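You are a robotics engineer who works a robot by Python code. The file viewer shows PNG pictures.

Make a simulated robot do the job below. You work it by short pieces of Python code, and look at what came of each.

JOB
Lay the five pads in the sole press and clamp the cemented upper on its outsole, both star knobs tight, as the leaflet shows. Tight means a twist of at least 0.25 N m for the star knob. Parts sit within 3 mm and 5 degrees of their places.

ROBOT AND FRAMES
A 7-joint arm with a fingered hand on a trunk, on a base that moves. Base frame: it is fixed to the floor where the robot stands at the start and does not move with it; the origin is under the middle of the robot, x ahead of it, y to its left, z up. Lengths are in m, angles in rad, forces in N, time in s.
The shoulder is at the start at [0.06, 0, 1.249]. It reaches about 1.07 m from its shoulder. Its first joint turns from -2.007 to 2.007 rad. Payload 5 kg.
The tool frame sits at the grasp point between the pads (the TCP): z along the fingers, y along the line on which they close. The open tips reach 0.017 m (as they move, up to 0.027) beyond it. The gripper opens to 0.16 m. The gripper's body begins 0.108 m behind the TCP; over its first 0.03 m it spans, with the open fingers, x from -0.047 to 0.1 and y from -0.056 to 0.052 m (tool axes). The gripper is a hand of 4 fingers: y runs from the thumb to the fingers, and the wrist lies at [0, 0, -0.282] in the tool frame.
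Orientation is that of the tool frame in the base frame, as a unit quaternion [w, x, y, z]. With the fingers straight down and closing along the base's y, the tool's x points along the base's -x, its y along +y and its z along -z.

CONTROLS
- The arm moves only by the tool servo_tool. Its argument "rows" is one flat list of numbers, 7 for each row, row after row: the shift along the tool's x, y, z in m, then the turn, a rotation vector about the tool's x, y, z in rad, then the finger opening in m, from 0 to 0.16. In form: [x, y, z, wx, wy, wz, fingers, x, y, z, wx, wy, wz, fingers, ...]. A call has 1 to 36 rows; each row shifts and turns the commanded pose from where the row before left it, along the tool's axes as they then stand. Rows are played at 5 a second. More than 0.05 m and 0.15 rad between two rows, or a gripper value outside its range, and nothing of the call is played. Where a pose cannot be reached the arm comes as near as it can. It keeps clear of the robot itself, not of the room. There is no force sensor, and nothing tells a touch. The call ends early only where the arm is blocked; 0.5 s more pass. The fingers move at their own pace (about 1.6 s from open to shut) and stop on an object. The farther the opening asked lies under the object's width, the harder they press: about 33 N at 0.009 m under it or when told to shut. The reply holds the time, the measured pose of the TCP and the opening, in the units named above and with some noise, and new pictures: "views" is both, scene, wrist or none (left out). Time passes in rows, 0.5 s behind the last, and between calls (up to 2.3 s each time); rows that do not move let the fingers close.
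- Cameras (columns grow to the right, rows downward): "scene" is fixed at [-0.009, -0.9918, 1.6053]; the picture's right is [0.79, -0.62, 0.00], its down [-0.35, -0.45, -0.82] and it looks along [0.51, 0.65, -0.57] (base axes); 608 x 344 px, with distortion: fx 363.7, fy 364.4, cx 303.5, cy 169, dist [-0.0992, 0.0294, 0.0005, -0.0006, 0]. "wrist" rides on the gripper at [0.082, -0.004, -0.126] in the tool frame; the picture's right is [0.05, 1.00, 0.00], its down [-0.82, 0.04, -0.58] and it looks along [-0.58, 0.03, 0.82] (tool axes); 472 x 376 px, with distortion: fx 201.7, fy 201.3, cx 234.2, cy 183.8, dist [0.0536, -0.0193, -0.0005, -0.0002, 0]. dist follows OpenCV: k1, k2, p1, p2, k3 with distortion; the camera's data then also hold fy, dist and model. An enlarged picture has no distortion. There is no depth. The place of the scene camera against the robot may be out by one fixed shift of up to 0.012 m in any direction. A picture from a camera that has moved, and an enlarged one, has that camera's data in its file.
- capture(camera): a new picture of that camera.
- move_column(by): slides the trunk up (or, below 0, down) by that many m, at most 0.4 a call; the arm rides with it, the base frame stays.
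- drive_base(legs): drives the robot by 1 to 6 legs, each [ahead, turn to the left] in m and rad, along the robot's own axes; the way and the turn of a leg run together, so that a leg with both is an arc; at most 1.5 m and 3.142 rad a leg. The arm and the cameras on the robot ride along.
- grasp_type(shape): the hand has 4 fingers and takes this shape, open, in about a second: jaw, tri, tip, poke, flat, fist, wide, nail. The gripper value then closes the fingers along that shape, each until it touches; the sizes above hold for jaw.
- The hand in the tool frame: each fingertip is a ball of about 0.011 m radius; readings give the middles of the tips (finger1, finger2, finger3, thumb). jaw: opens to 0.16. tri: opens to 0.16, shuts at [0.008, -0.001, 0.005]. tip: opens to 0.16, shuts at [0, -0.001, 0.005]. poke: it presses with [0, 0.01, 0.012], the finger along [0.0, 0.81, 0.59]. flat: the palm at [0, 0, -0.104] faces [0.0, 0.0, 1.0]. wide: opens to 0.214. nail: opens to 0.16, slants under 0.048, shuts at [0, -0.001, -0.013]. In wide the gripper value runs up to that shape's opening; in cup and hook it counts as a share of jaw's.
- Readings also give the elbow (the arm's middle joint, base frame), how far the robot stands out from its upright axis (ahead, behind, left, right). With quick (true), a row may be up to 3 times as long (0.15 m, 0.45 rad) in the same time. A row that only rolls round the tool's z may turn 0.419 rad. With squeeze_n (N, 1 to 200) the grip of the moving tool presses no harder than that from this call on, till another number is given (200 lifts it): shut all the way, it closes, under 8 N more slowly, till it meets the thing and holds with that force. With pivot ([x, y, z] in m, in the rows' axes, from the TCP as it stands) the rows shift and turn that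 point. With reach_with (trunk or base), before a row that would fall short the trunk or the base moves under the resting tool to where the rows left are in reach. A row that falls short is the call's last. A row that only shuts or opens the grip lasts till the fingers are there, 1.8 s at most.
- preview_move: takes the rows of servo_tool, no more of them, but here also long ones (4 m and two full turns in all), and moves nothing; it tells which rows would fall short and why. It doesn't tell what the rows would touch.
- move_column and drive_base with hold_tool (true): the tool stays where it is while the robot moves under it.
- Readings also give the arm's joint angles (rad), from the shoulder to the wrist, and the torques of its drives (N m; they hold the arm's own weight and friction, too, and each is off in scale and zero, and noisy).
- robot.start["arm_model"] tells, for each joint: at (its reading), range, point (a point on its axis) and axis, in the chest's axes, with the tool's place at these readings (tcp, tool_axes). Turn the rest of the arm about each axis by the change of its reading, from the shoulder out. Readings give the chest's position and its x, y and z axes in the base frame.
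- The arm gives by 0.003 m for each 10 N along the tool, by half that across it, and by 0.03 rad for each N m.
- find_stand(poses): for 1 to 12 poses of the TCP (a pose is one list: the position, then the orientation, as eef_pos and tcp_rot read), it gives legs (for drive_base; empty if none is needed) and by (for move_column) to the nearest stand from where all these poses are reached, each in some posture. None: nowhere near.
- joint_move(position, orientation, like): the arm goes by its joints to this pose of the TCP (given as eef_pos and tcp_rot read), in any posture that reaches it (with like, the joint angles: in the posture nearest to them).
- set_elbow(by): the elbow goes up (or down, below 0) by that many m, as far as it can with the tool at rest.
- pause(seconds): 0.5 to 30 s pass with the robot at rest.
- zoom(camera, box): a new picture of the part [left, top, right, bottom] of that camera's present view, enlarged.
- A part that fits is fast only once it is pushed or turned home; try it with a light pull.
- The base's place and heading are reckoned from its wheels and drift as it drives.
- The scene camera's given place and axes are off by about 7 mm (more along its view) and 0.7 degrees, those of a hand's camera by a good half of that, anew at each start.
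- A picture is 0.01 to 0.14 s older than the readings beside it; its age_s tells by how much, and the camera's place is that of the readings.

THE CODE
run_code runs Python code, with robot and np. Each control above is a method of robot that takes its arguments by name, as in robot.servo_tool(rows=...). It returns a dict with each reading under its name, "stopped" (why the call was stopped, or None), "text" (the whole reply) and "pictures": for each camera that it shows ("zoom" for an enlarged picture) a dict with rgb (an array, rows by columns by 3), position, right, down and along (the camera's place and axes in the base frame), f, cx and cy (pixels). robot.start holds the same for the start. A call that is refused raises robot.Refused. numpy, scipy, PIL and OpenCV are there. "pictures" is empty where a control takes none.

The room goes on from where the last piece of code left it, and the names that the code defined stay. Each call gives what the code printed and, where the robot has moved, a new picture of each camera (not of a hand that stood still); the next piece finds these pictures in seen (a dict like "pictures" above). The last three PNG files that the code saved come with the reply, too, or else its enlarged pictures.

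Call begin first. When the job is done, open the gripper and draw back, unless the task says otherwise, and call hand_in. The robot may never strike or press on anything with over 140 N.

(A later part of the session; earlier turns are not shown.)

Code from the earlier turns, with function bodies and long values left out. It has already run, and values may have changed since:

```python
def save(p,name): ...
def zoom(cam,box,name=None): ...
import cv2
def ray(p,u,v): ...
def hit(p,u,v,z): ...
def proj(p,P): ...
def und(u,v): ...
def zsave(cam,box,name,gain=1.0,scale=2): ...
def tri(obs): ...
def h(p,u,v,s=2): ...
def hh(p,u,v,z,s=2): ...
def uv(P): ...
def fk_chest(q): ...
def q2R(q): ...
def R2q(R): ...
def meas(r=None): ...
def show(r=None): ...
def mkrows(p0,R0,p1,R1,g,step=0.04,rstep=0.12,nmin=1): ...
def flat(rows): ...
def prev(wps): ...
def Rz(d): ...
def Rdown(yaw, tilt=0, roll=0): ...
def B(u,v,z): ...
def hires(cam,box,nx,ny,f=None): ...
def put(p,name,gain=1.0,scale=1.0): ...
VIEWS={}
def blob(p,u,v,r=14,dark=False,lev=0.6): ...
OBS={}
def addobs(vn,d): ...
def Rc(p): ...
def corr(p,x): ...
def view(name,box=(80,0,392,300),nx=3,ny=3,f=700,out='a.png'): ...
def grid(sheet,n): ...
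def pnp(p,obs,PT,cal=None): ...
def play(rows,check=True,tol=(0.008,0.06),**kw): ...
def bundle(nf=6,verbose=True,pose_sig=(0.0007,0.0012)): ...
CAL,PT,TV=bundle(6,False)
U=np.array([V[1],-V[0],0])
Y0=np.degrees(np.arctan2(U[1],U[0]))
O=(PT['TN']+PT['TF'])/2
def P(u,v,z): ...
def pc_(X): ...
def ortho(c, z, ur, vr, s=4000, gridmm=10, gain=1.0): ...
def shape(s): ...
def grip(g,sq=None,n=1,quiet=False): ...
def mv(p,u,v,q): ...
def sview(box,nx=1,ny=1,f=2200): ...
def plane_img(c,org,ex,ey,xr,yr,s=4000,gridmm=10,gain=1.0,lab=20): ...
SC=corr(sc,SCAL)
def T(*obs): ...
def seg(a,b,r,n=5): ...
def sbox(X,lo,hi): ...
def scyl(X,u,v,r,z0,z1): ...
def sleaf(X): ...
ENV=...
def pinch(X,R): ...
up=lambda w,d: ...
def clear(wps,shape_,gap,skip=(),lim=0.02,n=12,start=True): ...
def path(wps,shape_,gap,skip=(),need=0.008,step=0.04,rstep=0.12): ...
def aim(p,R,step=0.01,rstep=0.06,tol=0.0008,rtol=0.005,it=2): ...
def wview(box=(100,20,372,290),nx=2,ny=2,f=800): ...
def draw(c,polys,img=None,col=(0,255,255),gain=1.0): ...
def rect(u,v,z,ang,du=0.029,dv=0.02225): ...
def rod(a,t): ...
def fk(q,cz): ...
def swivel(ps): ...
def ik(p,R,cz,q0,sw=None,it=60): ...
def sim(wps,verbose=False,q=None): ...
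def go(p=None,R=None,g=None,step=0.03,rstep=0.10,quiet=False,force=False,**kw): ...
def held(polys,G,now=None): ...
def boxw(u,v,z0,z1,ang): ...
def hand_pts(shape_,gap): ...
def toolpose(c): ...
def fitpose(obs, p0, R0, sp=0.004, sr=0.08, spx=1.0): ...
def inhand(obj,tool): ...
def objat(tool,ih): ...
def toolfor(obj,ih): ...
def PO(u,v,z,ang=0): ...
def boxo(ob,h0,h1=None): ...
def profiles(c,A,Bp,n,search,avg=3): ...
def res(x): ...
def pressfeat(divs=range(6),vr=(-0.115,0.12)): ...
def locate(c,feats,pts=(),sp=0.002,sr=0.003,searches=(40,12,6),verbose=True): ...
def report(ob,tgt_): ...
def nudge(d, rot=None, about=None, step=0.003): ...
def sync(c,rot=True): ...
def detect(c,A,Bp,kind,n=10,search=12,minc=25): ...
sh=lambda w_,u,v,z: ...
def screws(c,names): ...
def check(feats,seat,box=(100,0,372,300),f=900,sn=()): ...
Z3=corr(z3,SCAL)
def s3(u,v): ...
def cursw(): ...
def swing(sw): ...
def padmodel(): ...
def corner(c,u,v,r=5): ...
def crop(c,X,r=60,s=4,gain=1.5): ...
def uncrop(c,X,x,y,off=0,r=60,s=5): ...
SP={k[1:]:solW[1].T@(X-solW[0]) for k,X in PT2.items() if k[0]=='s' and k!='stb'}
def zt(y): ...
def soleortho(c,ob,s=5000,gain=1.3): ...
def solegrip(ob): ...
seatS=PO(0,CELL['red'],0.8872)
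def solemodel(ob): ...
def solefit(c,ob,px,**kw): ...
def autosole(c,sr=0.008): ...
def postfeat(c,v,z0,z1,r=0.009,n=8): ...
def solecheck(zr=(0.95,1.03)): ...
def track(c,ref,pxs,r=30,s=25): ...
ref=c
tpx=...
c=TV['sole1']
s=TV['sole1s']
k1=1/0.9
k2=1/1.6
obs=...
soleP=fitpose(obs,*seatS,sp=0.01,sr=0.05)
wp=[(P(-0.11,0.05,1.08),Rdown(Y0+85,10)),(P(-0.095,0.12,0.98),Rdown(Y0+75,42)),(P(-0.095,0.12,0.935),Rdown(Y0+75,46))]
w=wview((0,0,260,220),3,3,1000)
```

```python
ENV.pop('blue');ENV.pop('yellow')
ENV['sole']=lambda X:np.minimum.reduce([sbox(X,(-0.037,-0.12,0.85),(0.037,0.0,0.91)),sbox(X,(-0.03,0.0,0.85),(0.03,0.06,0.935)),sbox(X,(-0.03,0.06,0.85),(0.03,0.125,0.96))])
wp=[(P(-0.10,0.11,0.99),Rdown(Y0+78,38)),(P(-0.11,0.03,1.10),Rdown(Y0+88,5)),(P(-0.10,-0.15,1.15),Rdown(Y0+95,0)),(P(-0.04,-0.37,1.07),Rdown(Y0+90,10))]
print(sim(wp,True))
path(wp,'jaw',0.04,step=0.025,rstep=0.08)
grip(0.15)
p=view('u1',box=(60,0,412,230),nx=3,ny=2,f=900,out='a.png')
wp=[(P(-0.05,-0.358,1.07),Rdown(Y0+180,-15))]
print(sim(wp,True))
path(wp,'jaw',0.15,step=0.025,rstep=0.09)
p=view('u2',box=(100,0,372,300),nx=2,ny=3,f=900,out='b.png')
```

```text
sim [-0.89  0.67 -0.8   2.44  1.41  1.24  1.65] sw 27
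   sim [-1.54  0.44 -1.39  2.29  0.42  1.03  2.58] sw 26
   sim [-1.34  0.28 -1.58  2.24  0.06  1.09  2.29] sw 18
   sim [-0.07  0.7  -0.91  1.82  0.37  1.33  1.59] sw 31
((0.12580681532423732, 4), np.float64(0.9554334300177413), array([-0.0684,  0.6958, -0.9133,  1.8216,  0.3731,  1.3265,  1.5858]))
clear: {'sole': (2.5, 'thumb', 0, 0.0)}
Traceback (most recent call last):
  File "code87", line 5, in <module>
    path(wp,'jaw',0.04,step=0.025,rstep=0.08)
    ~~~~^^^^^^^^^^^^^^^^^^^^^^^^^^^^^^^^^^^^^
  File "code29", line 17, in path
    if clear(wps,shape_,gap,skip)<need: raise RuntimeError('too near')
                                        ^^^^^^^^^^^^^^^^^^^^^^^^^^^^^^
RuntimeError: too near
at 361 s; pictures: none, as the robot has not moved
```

```python
path([(P(-0.10,0.12,0.985),Rdown(Y0+78,42))],'jaw',0.04,skip=['sole'],step=0.012,rstep=0.05)
wp=[(P(-0.11,0.03,1.10),Rdown(Y0+88,5))]
path(wp,'jaw',0.04,step=0.025,rstep=0.08)
swing(45)
wp=[(P(-0.10,-0.15,1.15),Rdown(Y0+95,0)),(P(-0.04,-0.37,1.07),Rdown(Y0+90,10))]
print(sim(wp,True))
path(wp,'jaw',0.04,step=0.025,rstep=0.08)
grip(0.15)
p=view('u1',box=(60,0,412,230),nx=3,ny=2,f=900,out='a.png')
wp=[(P(-0.05,-0.358,1.07),Rdown(Y0+180,-15))]
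print(sim(wp,True))
path(wp,'jaw',0.15,step=0.025,rstep=0.09)
p=view('u2',box=(100,0,372,300),nx=2,ny=3,f=900,out='b.png')
```

```text
clear: {}
t 362.8 pos [ 0.5257 -0.0229  0.9864] err mm [-0.3 -0.5  1.4] rot err deg [-0.17 -0.02  0.14] gap 0.0413 stopped None
   q [-0.838, 0.7, -0.74, 2.443, 1.45, 1.311, 1.552] tq [0.62, -18.89, -4.47, -2.92, 0.36, 1.37, 0.0] elbow [0.3532, -0.026, 1.5416] chest z 1.2644
clear: {}
t 365.1 pos [ 0.4949 -0.1084  1.0996] err mm [-1.4 -0.5 -0.4] rot err deg [-0.46 -0.27  0.03] gap 0.0413 stopped None
   q [-1.56, 0.469, -1.424, 2.292, 0.443, 1.047, 2.546] tq [0.42, -9.57, -4.91, -9.07, 0.05, 0.31, -0.08] elbow [0.1936, 0.0054, 1.6078] chest z 1.2645
  swivel 28 -> 46 [-1.592, 0.759, -1.576, 2.292, 0.614, 1.307, 2.239]
   sim [-1.29  0.57 -1.68  2.24  0.31  1.26  1.94] sw 36
   sim [-0.14  0.77 -1.04  1.82  0.44  1.4   1.49] sw 37
((0.2695578654245181, 4), np.float64(1.2186474893733121), array([-0.1424,  0.7697, -1.0356,  1.8218,  0.4423,  1.4035,  1.491 ]))
clear: {}
t 371.0 pos [ 0.4776 -0.5118  1.0713] err mm [2.  1.7 1.3] rot err deg [-0.05 -0.03  0.21] gap 0.0413 stopped None
   q [-0.155, 0.778, -1.051, 1.819, 0.449, 1.417, 1.482] tq [0.45, -21.5, -8.71, -8.06, 0.07, 0.31, 0.03] elbow [0.3948, -0.2141, 1.5272] chest z 1.2634
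gap 0.15 tips [[0.03, 0.0849, 0.0059], [0.0003, 0.0847, 0.0062], [-0.0302, 0.0849, 0.0054], [-0.0008, -0.0883, 0.0044]]
   sim [ 0.    0.38 -0.7   2.16  0.56  0.7   0.14] sw 14
((0.40908487457705034, 4), np.float64(0.7025079716972527), array([ 0.0022,  0.3767, -0.6995,  2.1565,  0.5643,  0.7025,  0.1353]))
clear: {}
t 377.2 pos [ 0.4701 -0.4988  1.0739] err mm [1.5 0.8 3.9] rot err deg [-0.26 -0.35  0.41] gap 0.1502 stopped None
   q [0.012, 0.368, -0.686, 2.159, 0.559, 0.695, 0.138] tq [0.13, -16.95, -3.49, -9.11, 0.16, -0.02, 0.01] elbow [0.2706, -0.2253, 1.6142] chest z 1.2633
at 378 s; pictures: scene, wrist, a.png, b.png
```

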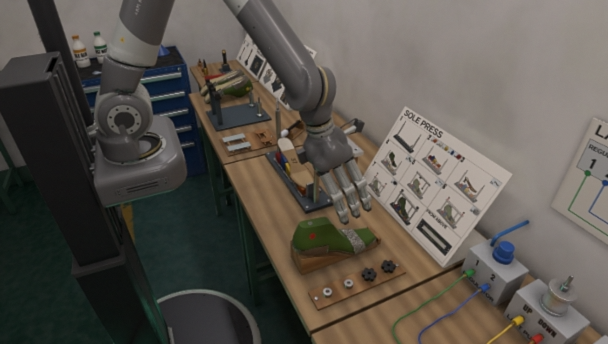

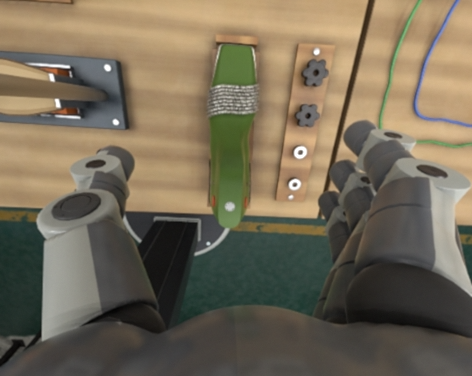

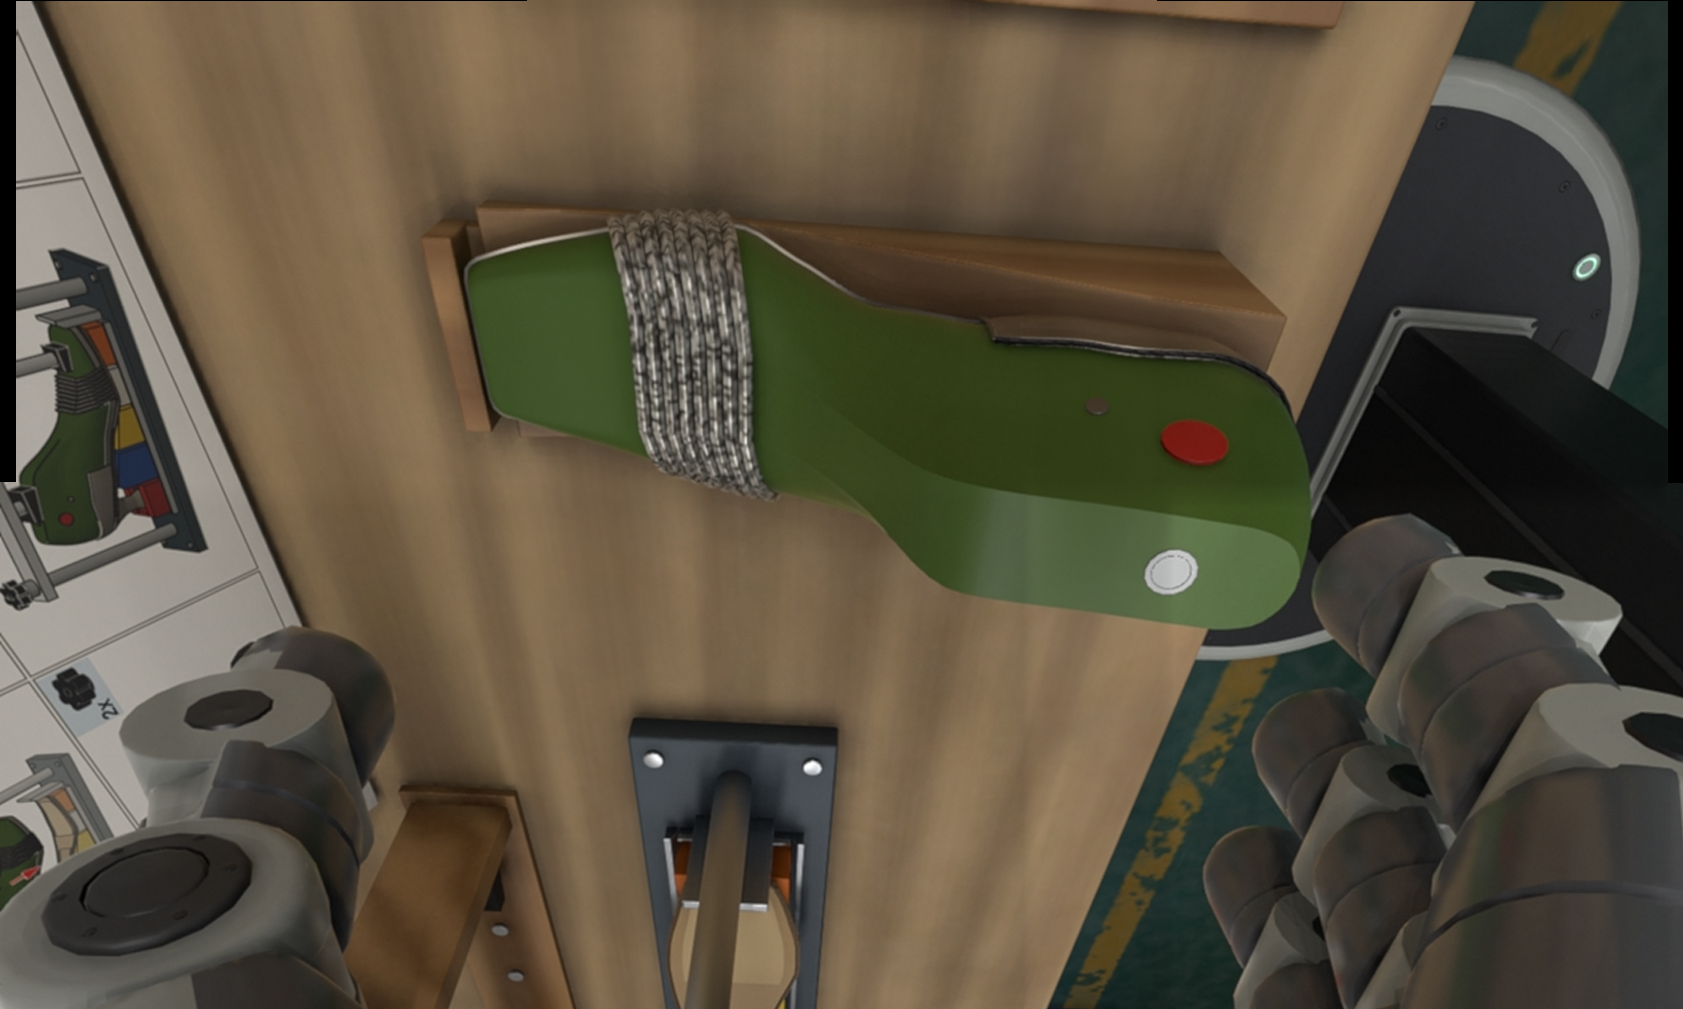

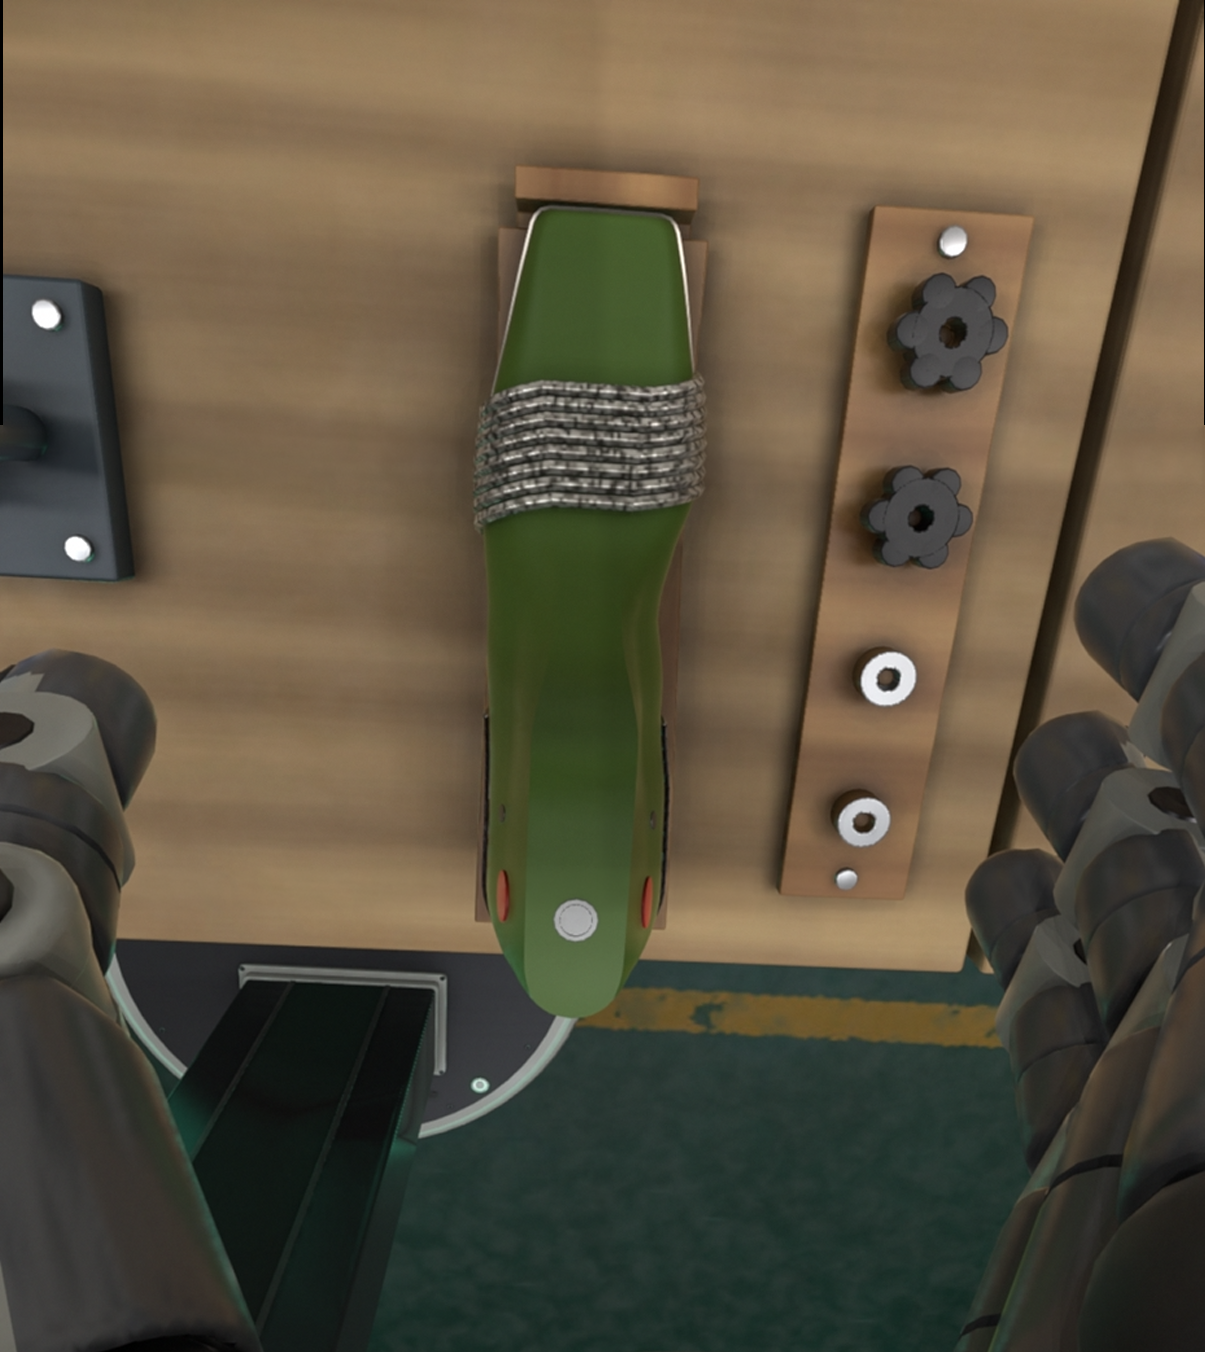

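```python
PTX=dict(PT)
c=corr(VIEWS['u1'],CAL);pts=screws(c,['NF','NB','S1','S2']);
for n,(X,o) in zip(['NF','NB','S1','S2'],pts): OBS[('u1',n)]=tuple(o)
c=corr(VIEWS['u2'],CAL)
OBS[('u2','NB')]=blob(c,46,314,r=26,lev=0.5);OBS[('u2','NF')]=blob(c,78,548,r=24,lev=0.5)
G={'disc':dict(u1=(1171,572),u2=(575,919),v20=(1036,384),v9=(398,787),v4=(395,988)),
'dot+':dict(u2=(502,896),v20=(1009,440),v9=(396,736),v4=(394,936),v12=(397,902)),'dot-':dict(u1=(1195,442),u2=(647,902),v20=(1027,335)),
'pin+':dict(u2=(503,813),v20=(949,440),v9=(434,721),v4=(429,917),v12=(429,885)),'pin-':dict(u1=(1097,406),u2=(652,821),v20=(964,334)),
'cnt+':dict(u2=(487,716),v20=(878,456),v9=(478,688),v12=(466,847)),'cnt-':dict(u1=(993,341),u2=(665,720),v20=(890,331)),
'kn2':dict(u2=(953,333),v20=(637,133),v9=(637,818),v7=(461,928)),'kn1':dict(u2=(921,518),v20=(752,141),v9=(567,816),v7=(397,927)),
'sp2':dict(u2=(887,678),v20=(864,154),v9=(497,811),v7=(334,926)),'sp1':dict(u2=(863,822),v20=(977,162),v9=(426,810)),
'bsb':dict(u2=(953,240),v20=(581,141),v9=(671,808),v7=(495,920)),'bsf':dict(u2=(846,879),v20=(1024,172)),
'wst-':dict(u1=(423,237),u2=(699,178),v20=(559,321)),'wst+':dict(u1=(466,429),u2=(516,165),v20=(559,433)),
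'wto-':dict(u1=(478,208),u2=(707,242),v20=(588,316)),'wto+':dict(u2=(499,229),v20=(587,445)),'whe-':dict(u1=(1285,317),u2=(666,929),v20=(1047,325)),'whe+':dict(u2=(475,921),v20=(1022,469),v9=(361,676))}
for k,d in G.items():
    for a,o in d.items(): OBS[(a,k)]=tuple(map(float,o))
for k in ['leafb','brc1','brc2']:
    for key in [x for x in OBS if x[1]==k]: OBS.pop(key)
CAL2,PT2,TV2=bundle(6,False)
names=['NF','NB','FF','FB','S1','S2','TN','TF'];d=np.array([PT2[k]-PT[k] for k in names]);print(np.round(pc_(d+O)*1000,1))
for k in G: print(k,np.round(pc_(PT2[k])*1000,1),[np.round(np.abs(proj(TV2[a],PT2[k])[0]-o).max(),1) for a,o in G[k].items()])
ex=-U;ez=np.array([0,0,-1.])
put(np.vstack([plane_img(TV2['v12'],P(0,-0.358+0.027,0),ex,ez,(-0.10,0.18),(-1.0,-0.845),s=5000,gain=1.8,lab=10),plane_img(Z3,P(0,-0.358-0.027,0),ex,ez,(-0.10,0.18),(-1.0,-0.845),s=5000,gain=1.8,lab=10)]),'a.png')
```

```text
cal mm [-1.6814  2.1891 -0.7693] deg [-0.271  0.458 -0.217] [] rms px 0.6923603243121225 sd mm [0.2264 0.4408 0.8623] pose rms [0.5039 0.533  0.5566 0.938  0.8766 0.932 ]
[[ 0.2  0.9  1.8]
 [-0.   1.1  1.9]
 [-0.6 -0.2  1.2]
 [-0.9 -0.1  1.6]
 [-0.8  0.8  1.7]
 [-1.1  0.6  2.1]
 [ 0.1  0.3  0.3]
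 [-0.7  0.   0.6]]
disc [-119.  -357.2  990.7] [np.float64(0.1), np.float64(0.8), np.float64(1.3), np.float64(0.2), np.float64(0.8)]
dot+ [-123.8 -335.3  967.6] [np.float64(0.6), np.float64(0.8), np.float64(0.4), np.float64(0.2), np.float64(0.1)]
dot- [-123.4 -379.3  967.7] [np.float64(0.2), np.float64(0.1), np.float64(0.3)]
pin+ [-102.4 -333.8  952.5] [np.float64(0.2), np.float64(1.0), np.float64(0.8), np.float64(0.6), np.float64(0.9)]
pin- [-102.3 -380.4  952.6] [np.float64(0.4), np.float64(0.9), np.float64(0.4)]
cnt+ [ -79.  -325.2  922.9] [np.float64(1.0), np.float64(1.3), np.float64(3.0), np.float64(1.7)]
cnt- [ -77.8 -384.5  923.2] [np.float64(2.2), np.float64(1.7), np.float64(1.0)]
kn2 [  51.1 -478.2  871.1] [np.float64(0.6), np.float64(0.5), np.float64(0.9), np.float64(1.3)]
kn1 [  -9.1 -478.5  870.8] [np.float64(0.5), np.float64(0.5), np.float64(0.9), np.float64(0.6)]
sp2 [ -68.1 -475.8  872.1] [np.float64(0.7), np.float64(0.7), np.float64(0.6), np.float64(1.0)]
sp1 [-128.1 -476.1  872.2] [np.float64(0.3), np.float64(0.3), np.float64(0.3)]
bsb [  81.  -476.3  860.7] [np.float64(0.2), np.float64(0.4), np.float64(0.3), np.float64(0.4)]
bsf [-155.2 -474.1  869.2] [np.float64(0.2), np.float64(0.2)]
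wst- [  89.5 -385.9  872.9] [np.float64(1.2), np.float64(0.8), np.float64(0.3)]
wst+ [  89.7 -327.   872. ] [np.float64(0.7), np.float64(0.1), np.float64(1.1)]
wto- [  75.  -391.7  860.6] [np.float64(0.1), np.float64(0.8), np.float64(1.4)]
wto+ [  74.1 -321.   860.9] [np.float64(0.4), np.float64(0.8)]
whe- [-158.7 -393.   915. ] [np.float64(0.9), np.float64(1.4), np.float64(0.9)]
whe+ [-158.5 -322.1  916.8] [np.float64(0.1), np.float64(0.3), np.float64(0.3)]
at 378 s; pictures: a.png
```

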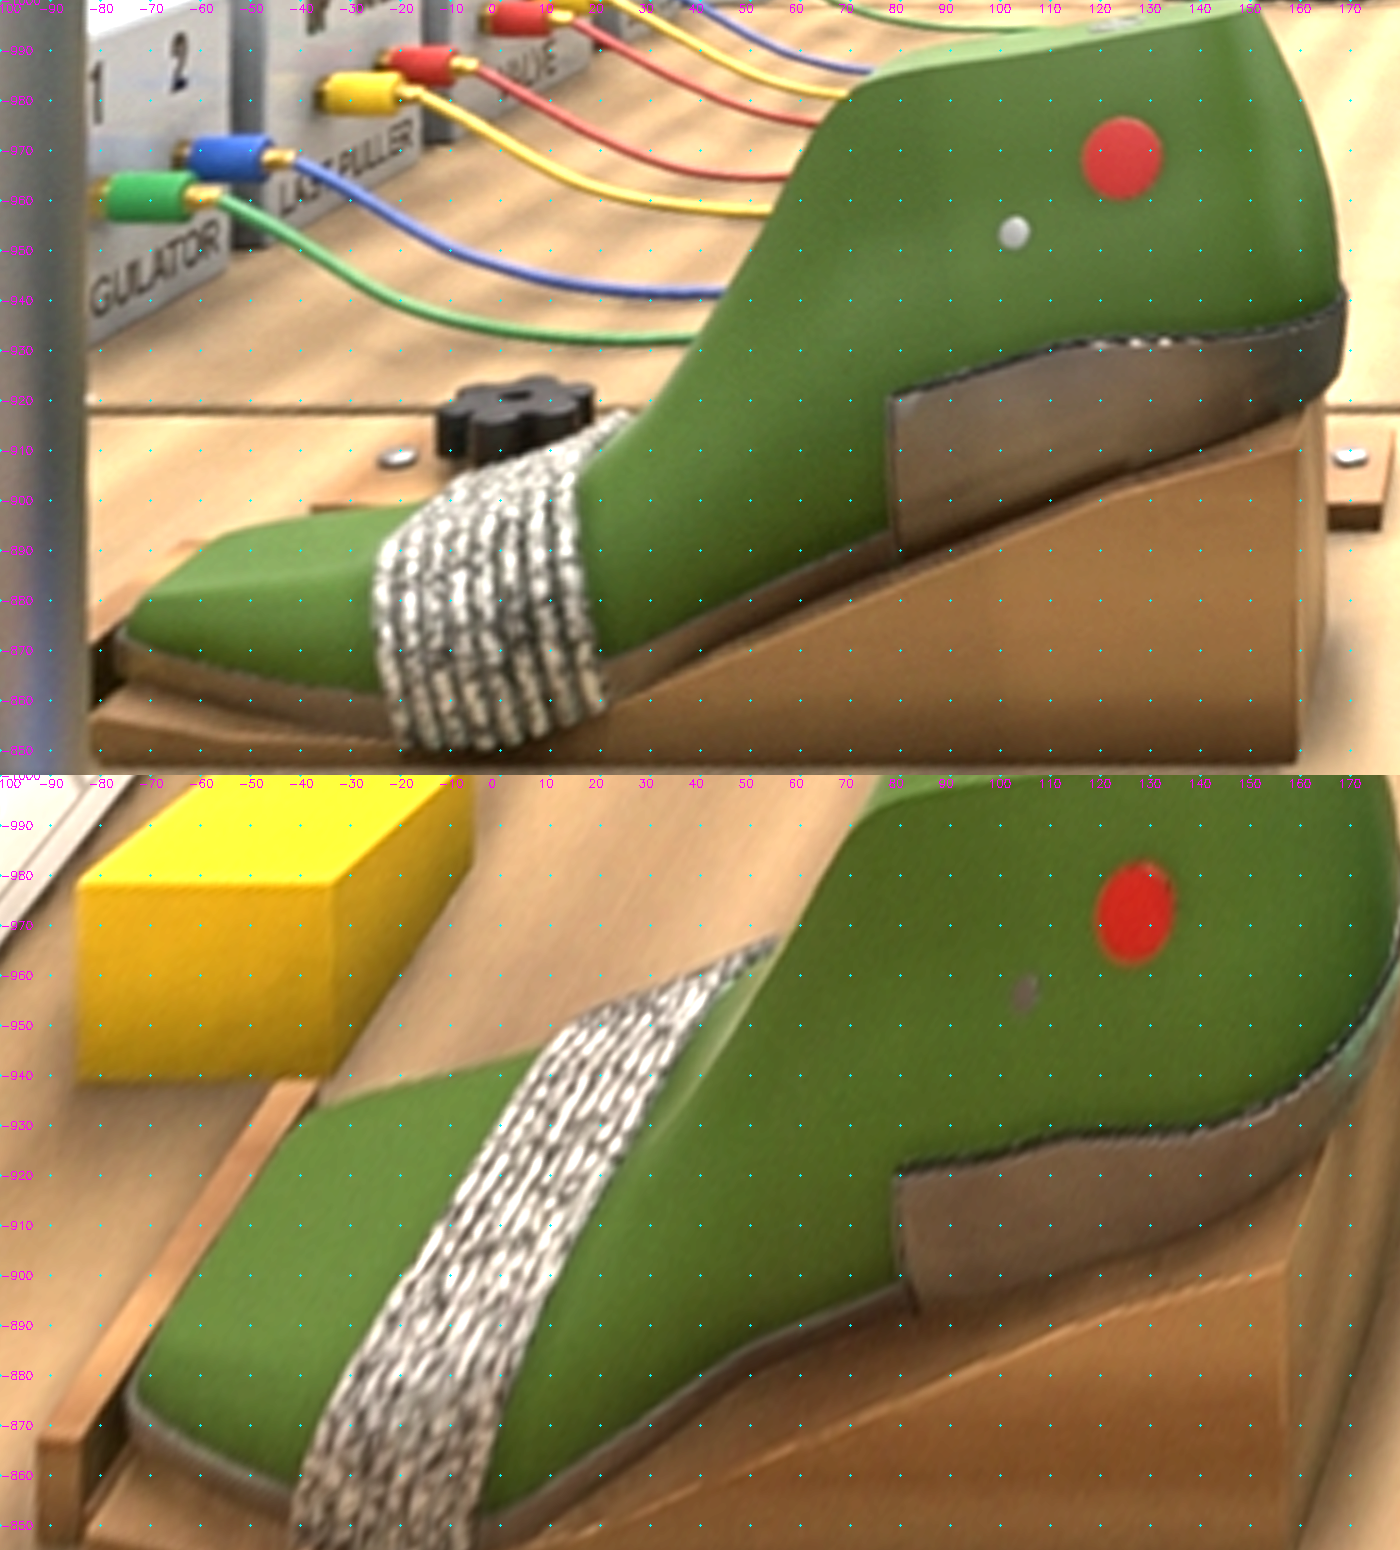

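```python
put(grid([ortho(TV2[k],z,(0.03,0.10),(-0.40,-0.315),s=7000,gridmm=5,gain=1.5) for z in (0.868,0.873) for k in ('u2','u1','v20')],3),'a.png',scale=0.9)
c=TV['sole1'];k1=1/0.9
print('stop top inner',T((c,415*k1,168*k1),('pads',408/0.8,174/0.8),('v3',808,334),(SC,546,616))[0])
L=[ortho(TV[k],z,(-0.035,0.035),(-0.14,-0.10),s=8000,gridmm=5,gain=1.5) for k,z in (('sole1',0.8975),('pads',0.91),('v3',0.91),('v2',0.91))]
put(np.hstack(L),'b.png')
```

```text
stop top inner [  11.  -124.7  916.2]
at 378 s; pictures: a.png, b.png
```

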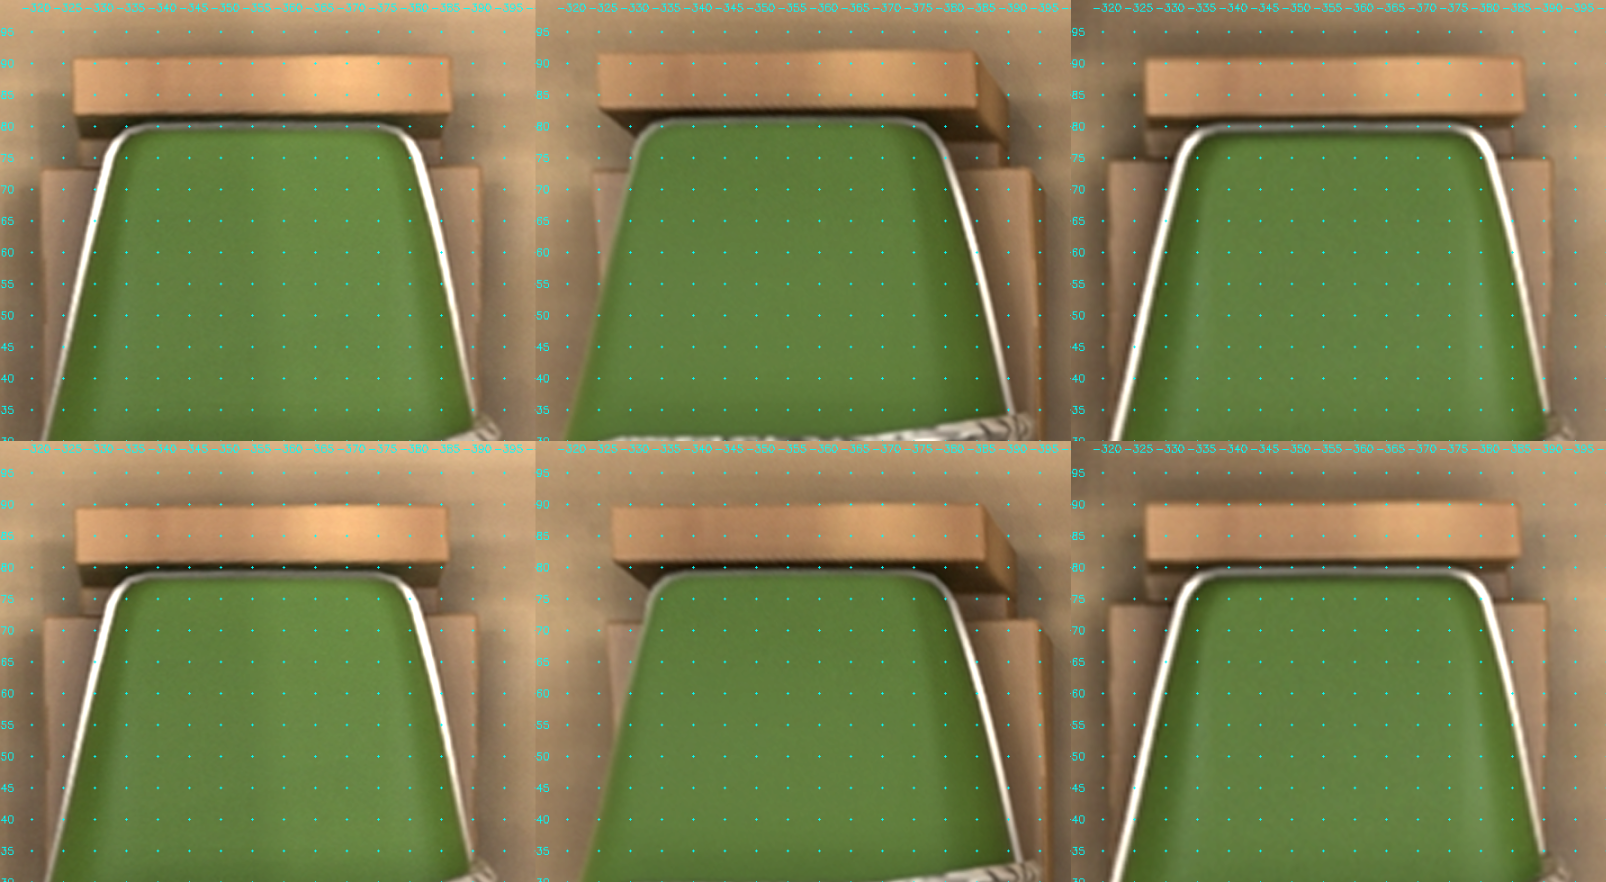

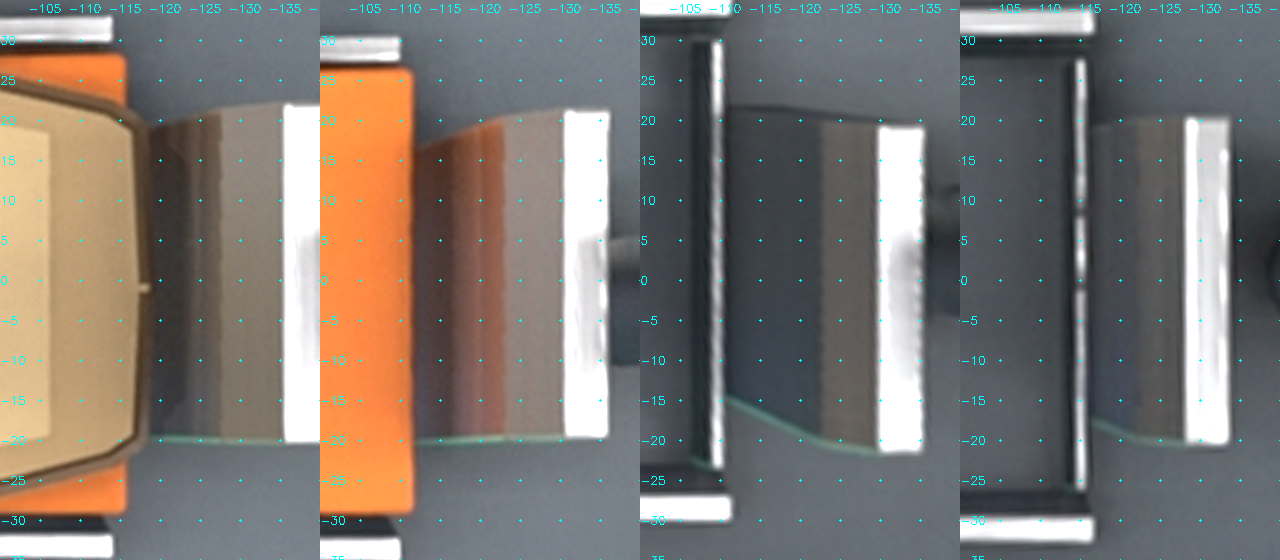

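```python
import inspect
show()
```

```text
t 377.7 pos [ 0.47   -0.4989  1.0734] err mm [1.4 0.7 3.4] rot err deg [-0.24 -0.35  0.3 ] gap 0.1502 stopped None
   q [0.012, 0.37, -0.686, 2.157, 0.56, 0.696, 0.138] tq [0.36, -16.87, -2.86, -9.0, 0.31, -0.03, -0.02] elbow [0.2697, -0.2289, 1.6138] chest z 1.2633
at 378 s; pictures: none, as the robot has not moved
```

```python
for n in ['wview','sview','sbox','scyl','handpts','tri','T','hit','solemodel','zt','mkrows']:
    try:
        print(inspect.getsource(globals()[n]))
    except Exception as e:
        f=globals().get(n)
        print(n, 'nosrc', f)
print(ENV.keys())
print({k:np.round(pc_(v)*1000,1).tolist() for k,v in PT2.items()})
print(TV2.keys())
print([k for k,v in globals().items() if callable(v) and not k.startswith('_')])
```

```text
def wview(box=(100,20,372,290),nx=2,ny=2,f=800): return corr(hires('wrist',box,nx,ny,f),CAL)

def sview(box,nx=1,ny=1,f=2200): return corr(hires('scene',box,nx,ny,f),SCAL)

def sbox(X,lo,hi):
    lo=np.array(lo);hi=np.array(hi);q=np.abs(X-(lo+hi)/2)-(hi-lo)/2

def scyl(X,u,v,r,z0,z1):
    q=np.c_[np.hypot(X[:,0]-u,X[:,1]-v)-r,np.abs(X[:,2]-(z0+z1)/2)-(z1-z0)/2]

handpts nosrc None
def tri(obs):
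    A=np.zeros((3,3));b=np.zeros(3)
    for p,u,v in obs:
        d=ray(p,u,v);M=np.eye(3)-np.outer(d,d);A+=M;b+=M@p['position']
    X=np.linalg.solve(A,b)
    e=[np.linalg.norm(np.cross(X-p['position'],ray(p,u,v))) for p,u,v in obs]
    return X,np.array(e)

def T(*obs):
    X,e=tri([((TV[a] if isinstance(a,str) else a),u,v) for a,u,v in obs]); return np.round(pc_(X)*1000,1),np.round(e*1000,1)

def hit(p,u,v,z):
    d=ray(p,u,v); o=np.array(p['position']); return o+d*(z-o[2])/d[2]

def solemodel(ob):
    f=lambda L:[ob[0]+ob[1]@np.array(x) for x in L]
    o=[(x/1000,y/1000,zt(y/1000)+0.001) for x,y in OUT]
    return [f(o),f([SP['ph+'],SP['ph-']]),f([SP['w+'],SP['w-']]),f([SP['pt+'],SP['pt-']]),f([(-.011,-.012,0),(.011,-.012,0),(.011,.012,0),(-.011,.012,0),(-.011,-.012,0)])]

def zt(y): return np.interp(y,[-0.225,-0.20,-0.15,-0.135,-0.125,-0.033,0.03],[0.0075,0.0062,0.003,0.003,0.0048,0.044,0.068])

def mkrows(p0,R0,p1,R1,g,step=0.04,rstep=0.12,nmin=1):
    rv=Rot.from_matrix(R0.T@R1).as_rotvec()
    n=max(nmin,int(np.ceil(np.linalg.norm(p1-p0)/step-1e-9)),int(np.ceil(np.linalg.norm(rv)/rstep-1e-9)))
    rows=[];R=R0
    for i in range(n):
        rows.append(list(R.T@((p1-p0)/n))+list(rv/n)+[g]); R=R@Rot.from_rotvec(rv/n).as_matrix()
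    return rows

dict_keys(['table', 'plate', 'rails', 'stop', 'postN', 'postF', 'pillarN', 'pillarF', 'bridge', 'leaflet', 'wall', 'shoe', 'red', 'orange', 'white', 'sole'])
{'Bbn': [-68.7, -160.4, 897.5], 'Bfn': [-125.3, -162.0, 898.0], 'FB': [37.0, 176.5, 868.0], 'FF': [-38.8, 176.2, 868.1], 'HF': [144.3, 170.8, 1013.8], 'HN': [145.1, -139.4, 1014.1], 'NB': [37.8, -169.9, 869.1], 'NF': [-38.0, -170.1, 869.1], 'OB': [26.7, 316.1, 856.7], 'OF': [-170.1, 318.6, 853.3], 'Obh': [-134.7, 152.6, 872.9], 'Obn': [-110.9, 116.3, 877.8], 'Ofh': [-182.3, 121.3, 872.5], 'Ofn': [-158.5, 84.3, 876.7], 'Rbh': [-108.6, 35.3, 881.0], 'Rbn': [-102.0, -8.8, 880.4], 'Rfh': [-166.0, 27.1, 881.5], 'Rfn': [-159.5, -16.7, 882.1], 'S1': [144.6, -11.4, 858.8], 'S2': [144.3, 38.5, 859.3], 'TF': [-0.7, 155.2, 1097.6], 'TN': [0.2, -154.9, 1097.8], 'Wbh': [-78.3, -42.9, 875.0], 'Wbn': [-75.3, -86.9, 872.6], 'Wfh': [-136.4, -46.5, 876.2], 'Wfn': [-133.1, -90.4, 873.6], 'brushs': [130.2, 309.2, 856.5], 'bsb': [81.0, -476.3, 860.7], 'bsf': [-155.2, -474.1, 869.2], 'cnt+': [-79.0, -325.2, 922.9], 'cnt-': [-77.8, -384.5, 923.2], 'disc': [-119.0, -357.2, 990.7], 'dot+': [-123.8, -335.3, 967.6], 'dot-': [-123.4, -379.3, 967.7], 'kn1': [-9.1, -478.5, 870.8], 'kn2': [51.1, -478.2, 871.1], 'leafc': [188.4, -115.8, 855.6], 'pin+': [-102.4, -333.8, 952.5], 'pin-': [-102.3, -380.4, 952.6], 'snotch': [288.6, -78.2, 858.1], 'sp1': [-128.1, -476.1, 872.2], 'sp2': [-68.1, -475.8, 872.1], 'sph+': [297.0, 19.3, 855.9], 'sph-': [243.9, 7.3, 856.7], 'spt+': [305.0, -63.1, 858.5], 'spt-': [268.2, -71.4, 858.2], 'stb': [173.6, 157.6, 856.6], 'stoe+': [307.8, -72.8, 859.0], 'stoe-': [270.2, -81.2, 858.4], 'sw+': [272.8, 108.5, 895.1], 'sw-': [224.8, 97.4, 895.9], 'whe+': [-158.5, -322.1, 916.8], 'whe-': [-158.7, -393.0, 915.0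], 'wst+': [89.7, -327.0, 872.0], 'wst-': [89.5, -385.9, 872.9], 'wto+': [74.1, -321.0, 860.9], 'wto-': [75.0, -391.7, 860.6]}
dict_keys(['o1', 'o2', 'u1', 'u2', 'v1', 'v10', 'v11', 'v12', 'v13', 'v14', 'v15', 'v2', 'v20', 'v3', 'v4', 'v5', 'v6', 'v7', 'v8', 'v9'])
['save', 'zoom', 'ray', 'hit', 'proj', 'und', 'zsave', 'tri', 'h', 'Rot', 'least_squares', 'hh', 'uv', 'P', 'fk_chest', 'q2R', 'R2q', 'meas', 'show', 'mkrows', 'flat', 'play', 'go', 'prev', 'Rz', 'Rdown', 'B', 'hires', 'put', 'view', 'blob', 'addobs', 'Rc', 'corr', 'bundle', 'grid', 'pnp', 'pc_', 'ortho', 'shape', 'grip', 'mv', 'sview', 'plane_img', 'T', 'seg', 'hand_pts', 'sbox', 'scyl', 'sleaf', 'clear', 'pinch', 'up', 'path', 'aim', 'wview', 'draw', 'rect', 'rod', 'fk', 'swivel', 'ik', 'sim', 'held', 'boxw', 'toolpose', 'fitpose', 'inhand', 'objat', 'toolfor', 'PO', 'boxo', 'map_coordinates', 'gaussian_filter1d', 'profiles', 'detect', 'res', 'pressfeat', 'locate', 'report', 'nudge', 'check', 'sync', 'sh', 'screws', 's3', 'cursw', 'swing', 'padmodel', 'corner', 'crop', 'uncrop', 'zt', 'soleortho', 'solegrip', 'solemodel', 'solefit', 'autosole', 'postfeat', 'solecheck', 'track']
at 378 s; pictures: none, as the robot has not moved
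```

```python
w=wview((60,0,412,376),2,2,700); put(w,'w.png',1.1)
print(w['rgb'].shape)
s=sview((250,60,480,220),2,2,1900); put(s,'s.png',1.1); print(s['rgb'].shape)
```

```text
(1265, 1395, 3)
(881, 1409, 3)
at 378 s; pictures: w.png, s.png
```

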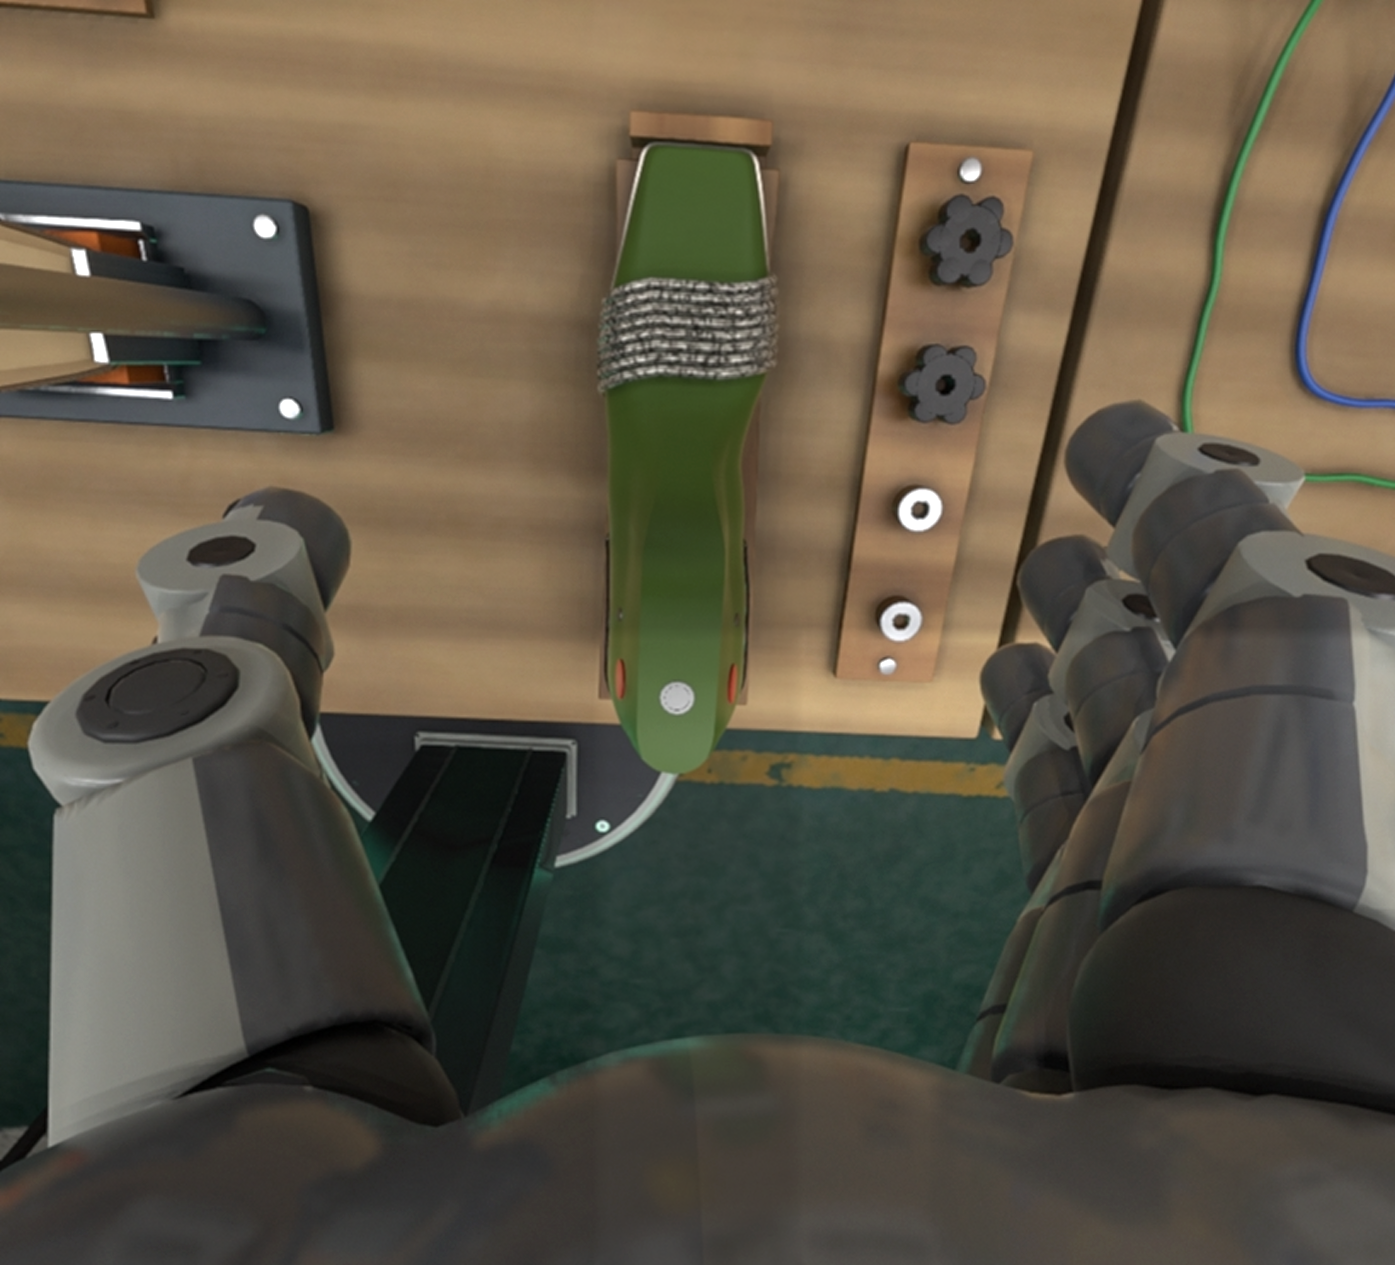

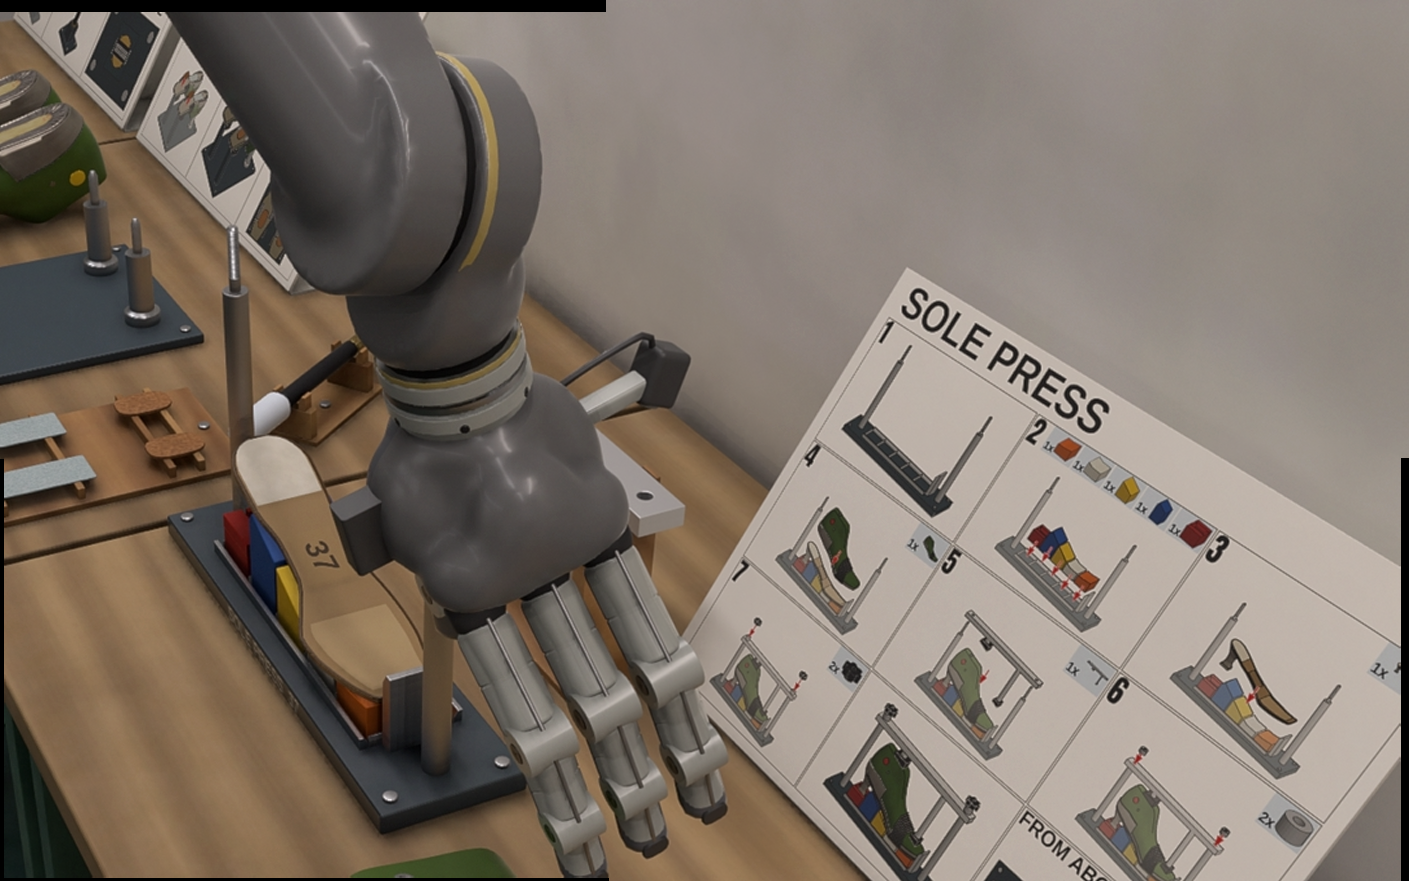

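```python
s=sview((290,170,430,290),1,1,3000); 
tips=[[P(u,-0.357-0.036,0.95)+0.011*np.array([np.cos(a),0,np.sin(a)]) for a in np.linspace(0,6.3,20)] for u in(-0.115,-0.085,-0.055)]
put(draw(s,tips,gain=1.3),'s.png');print(s['rgb'].shape)
put(TV2['u1'],'u1.png',1.1);put(TV2['u2'],'u2.png',1.1)
```

```text
(1043, 1835, 3)
at 378 s; pictures: s.png, u1.png, u2.png
```

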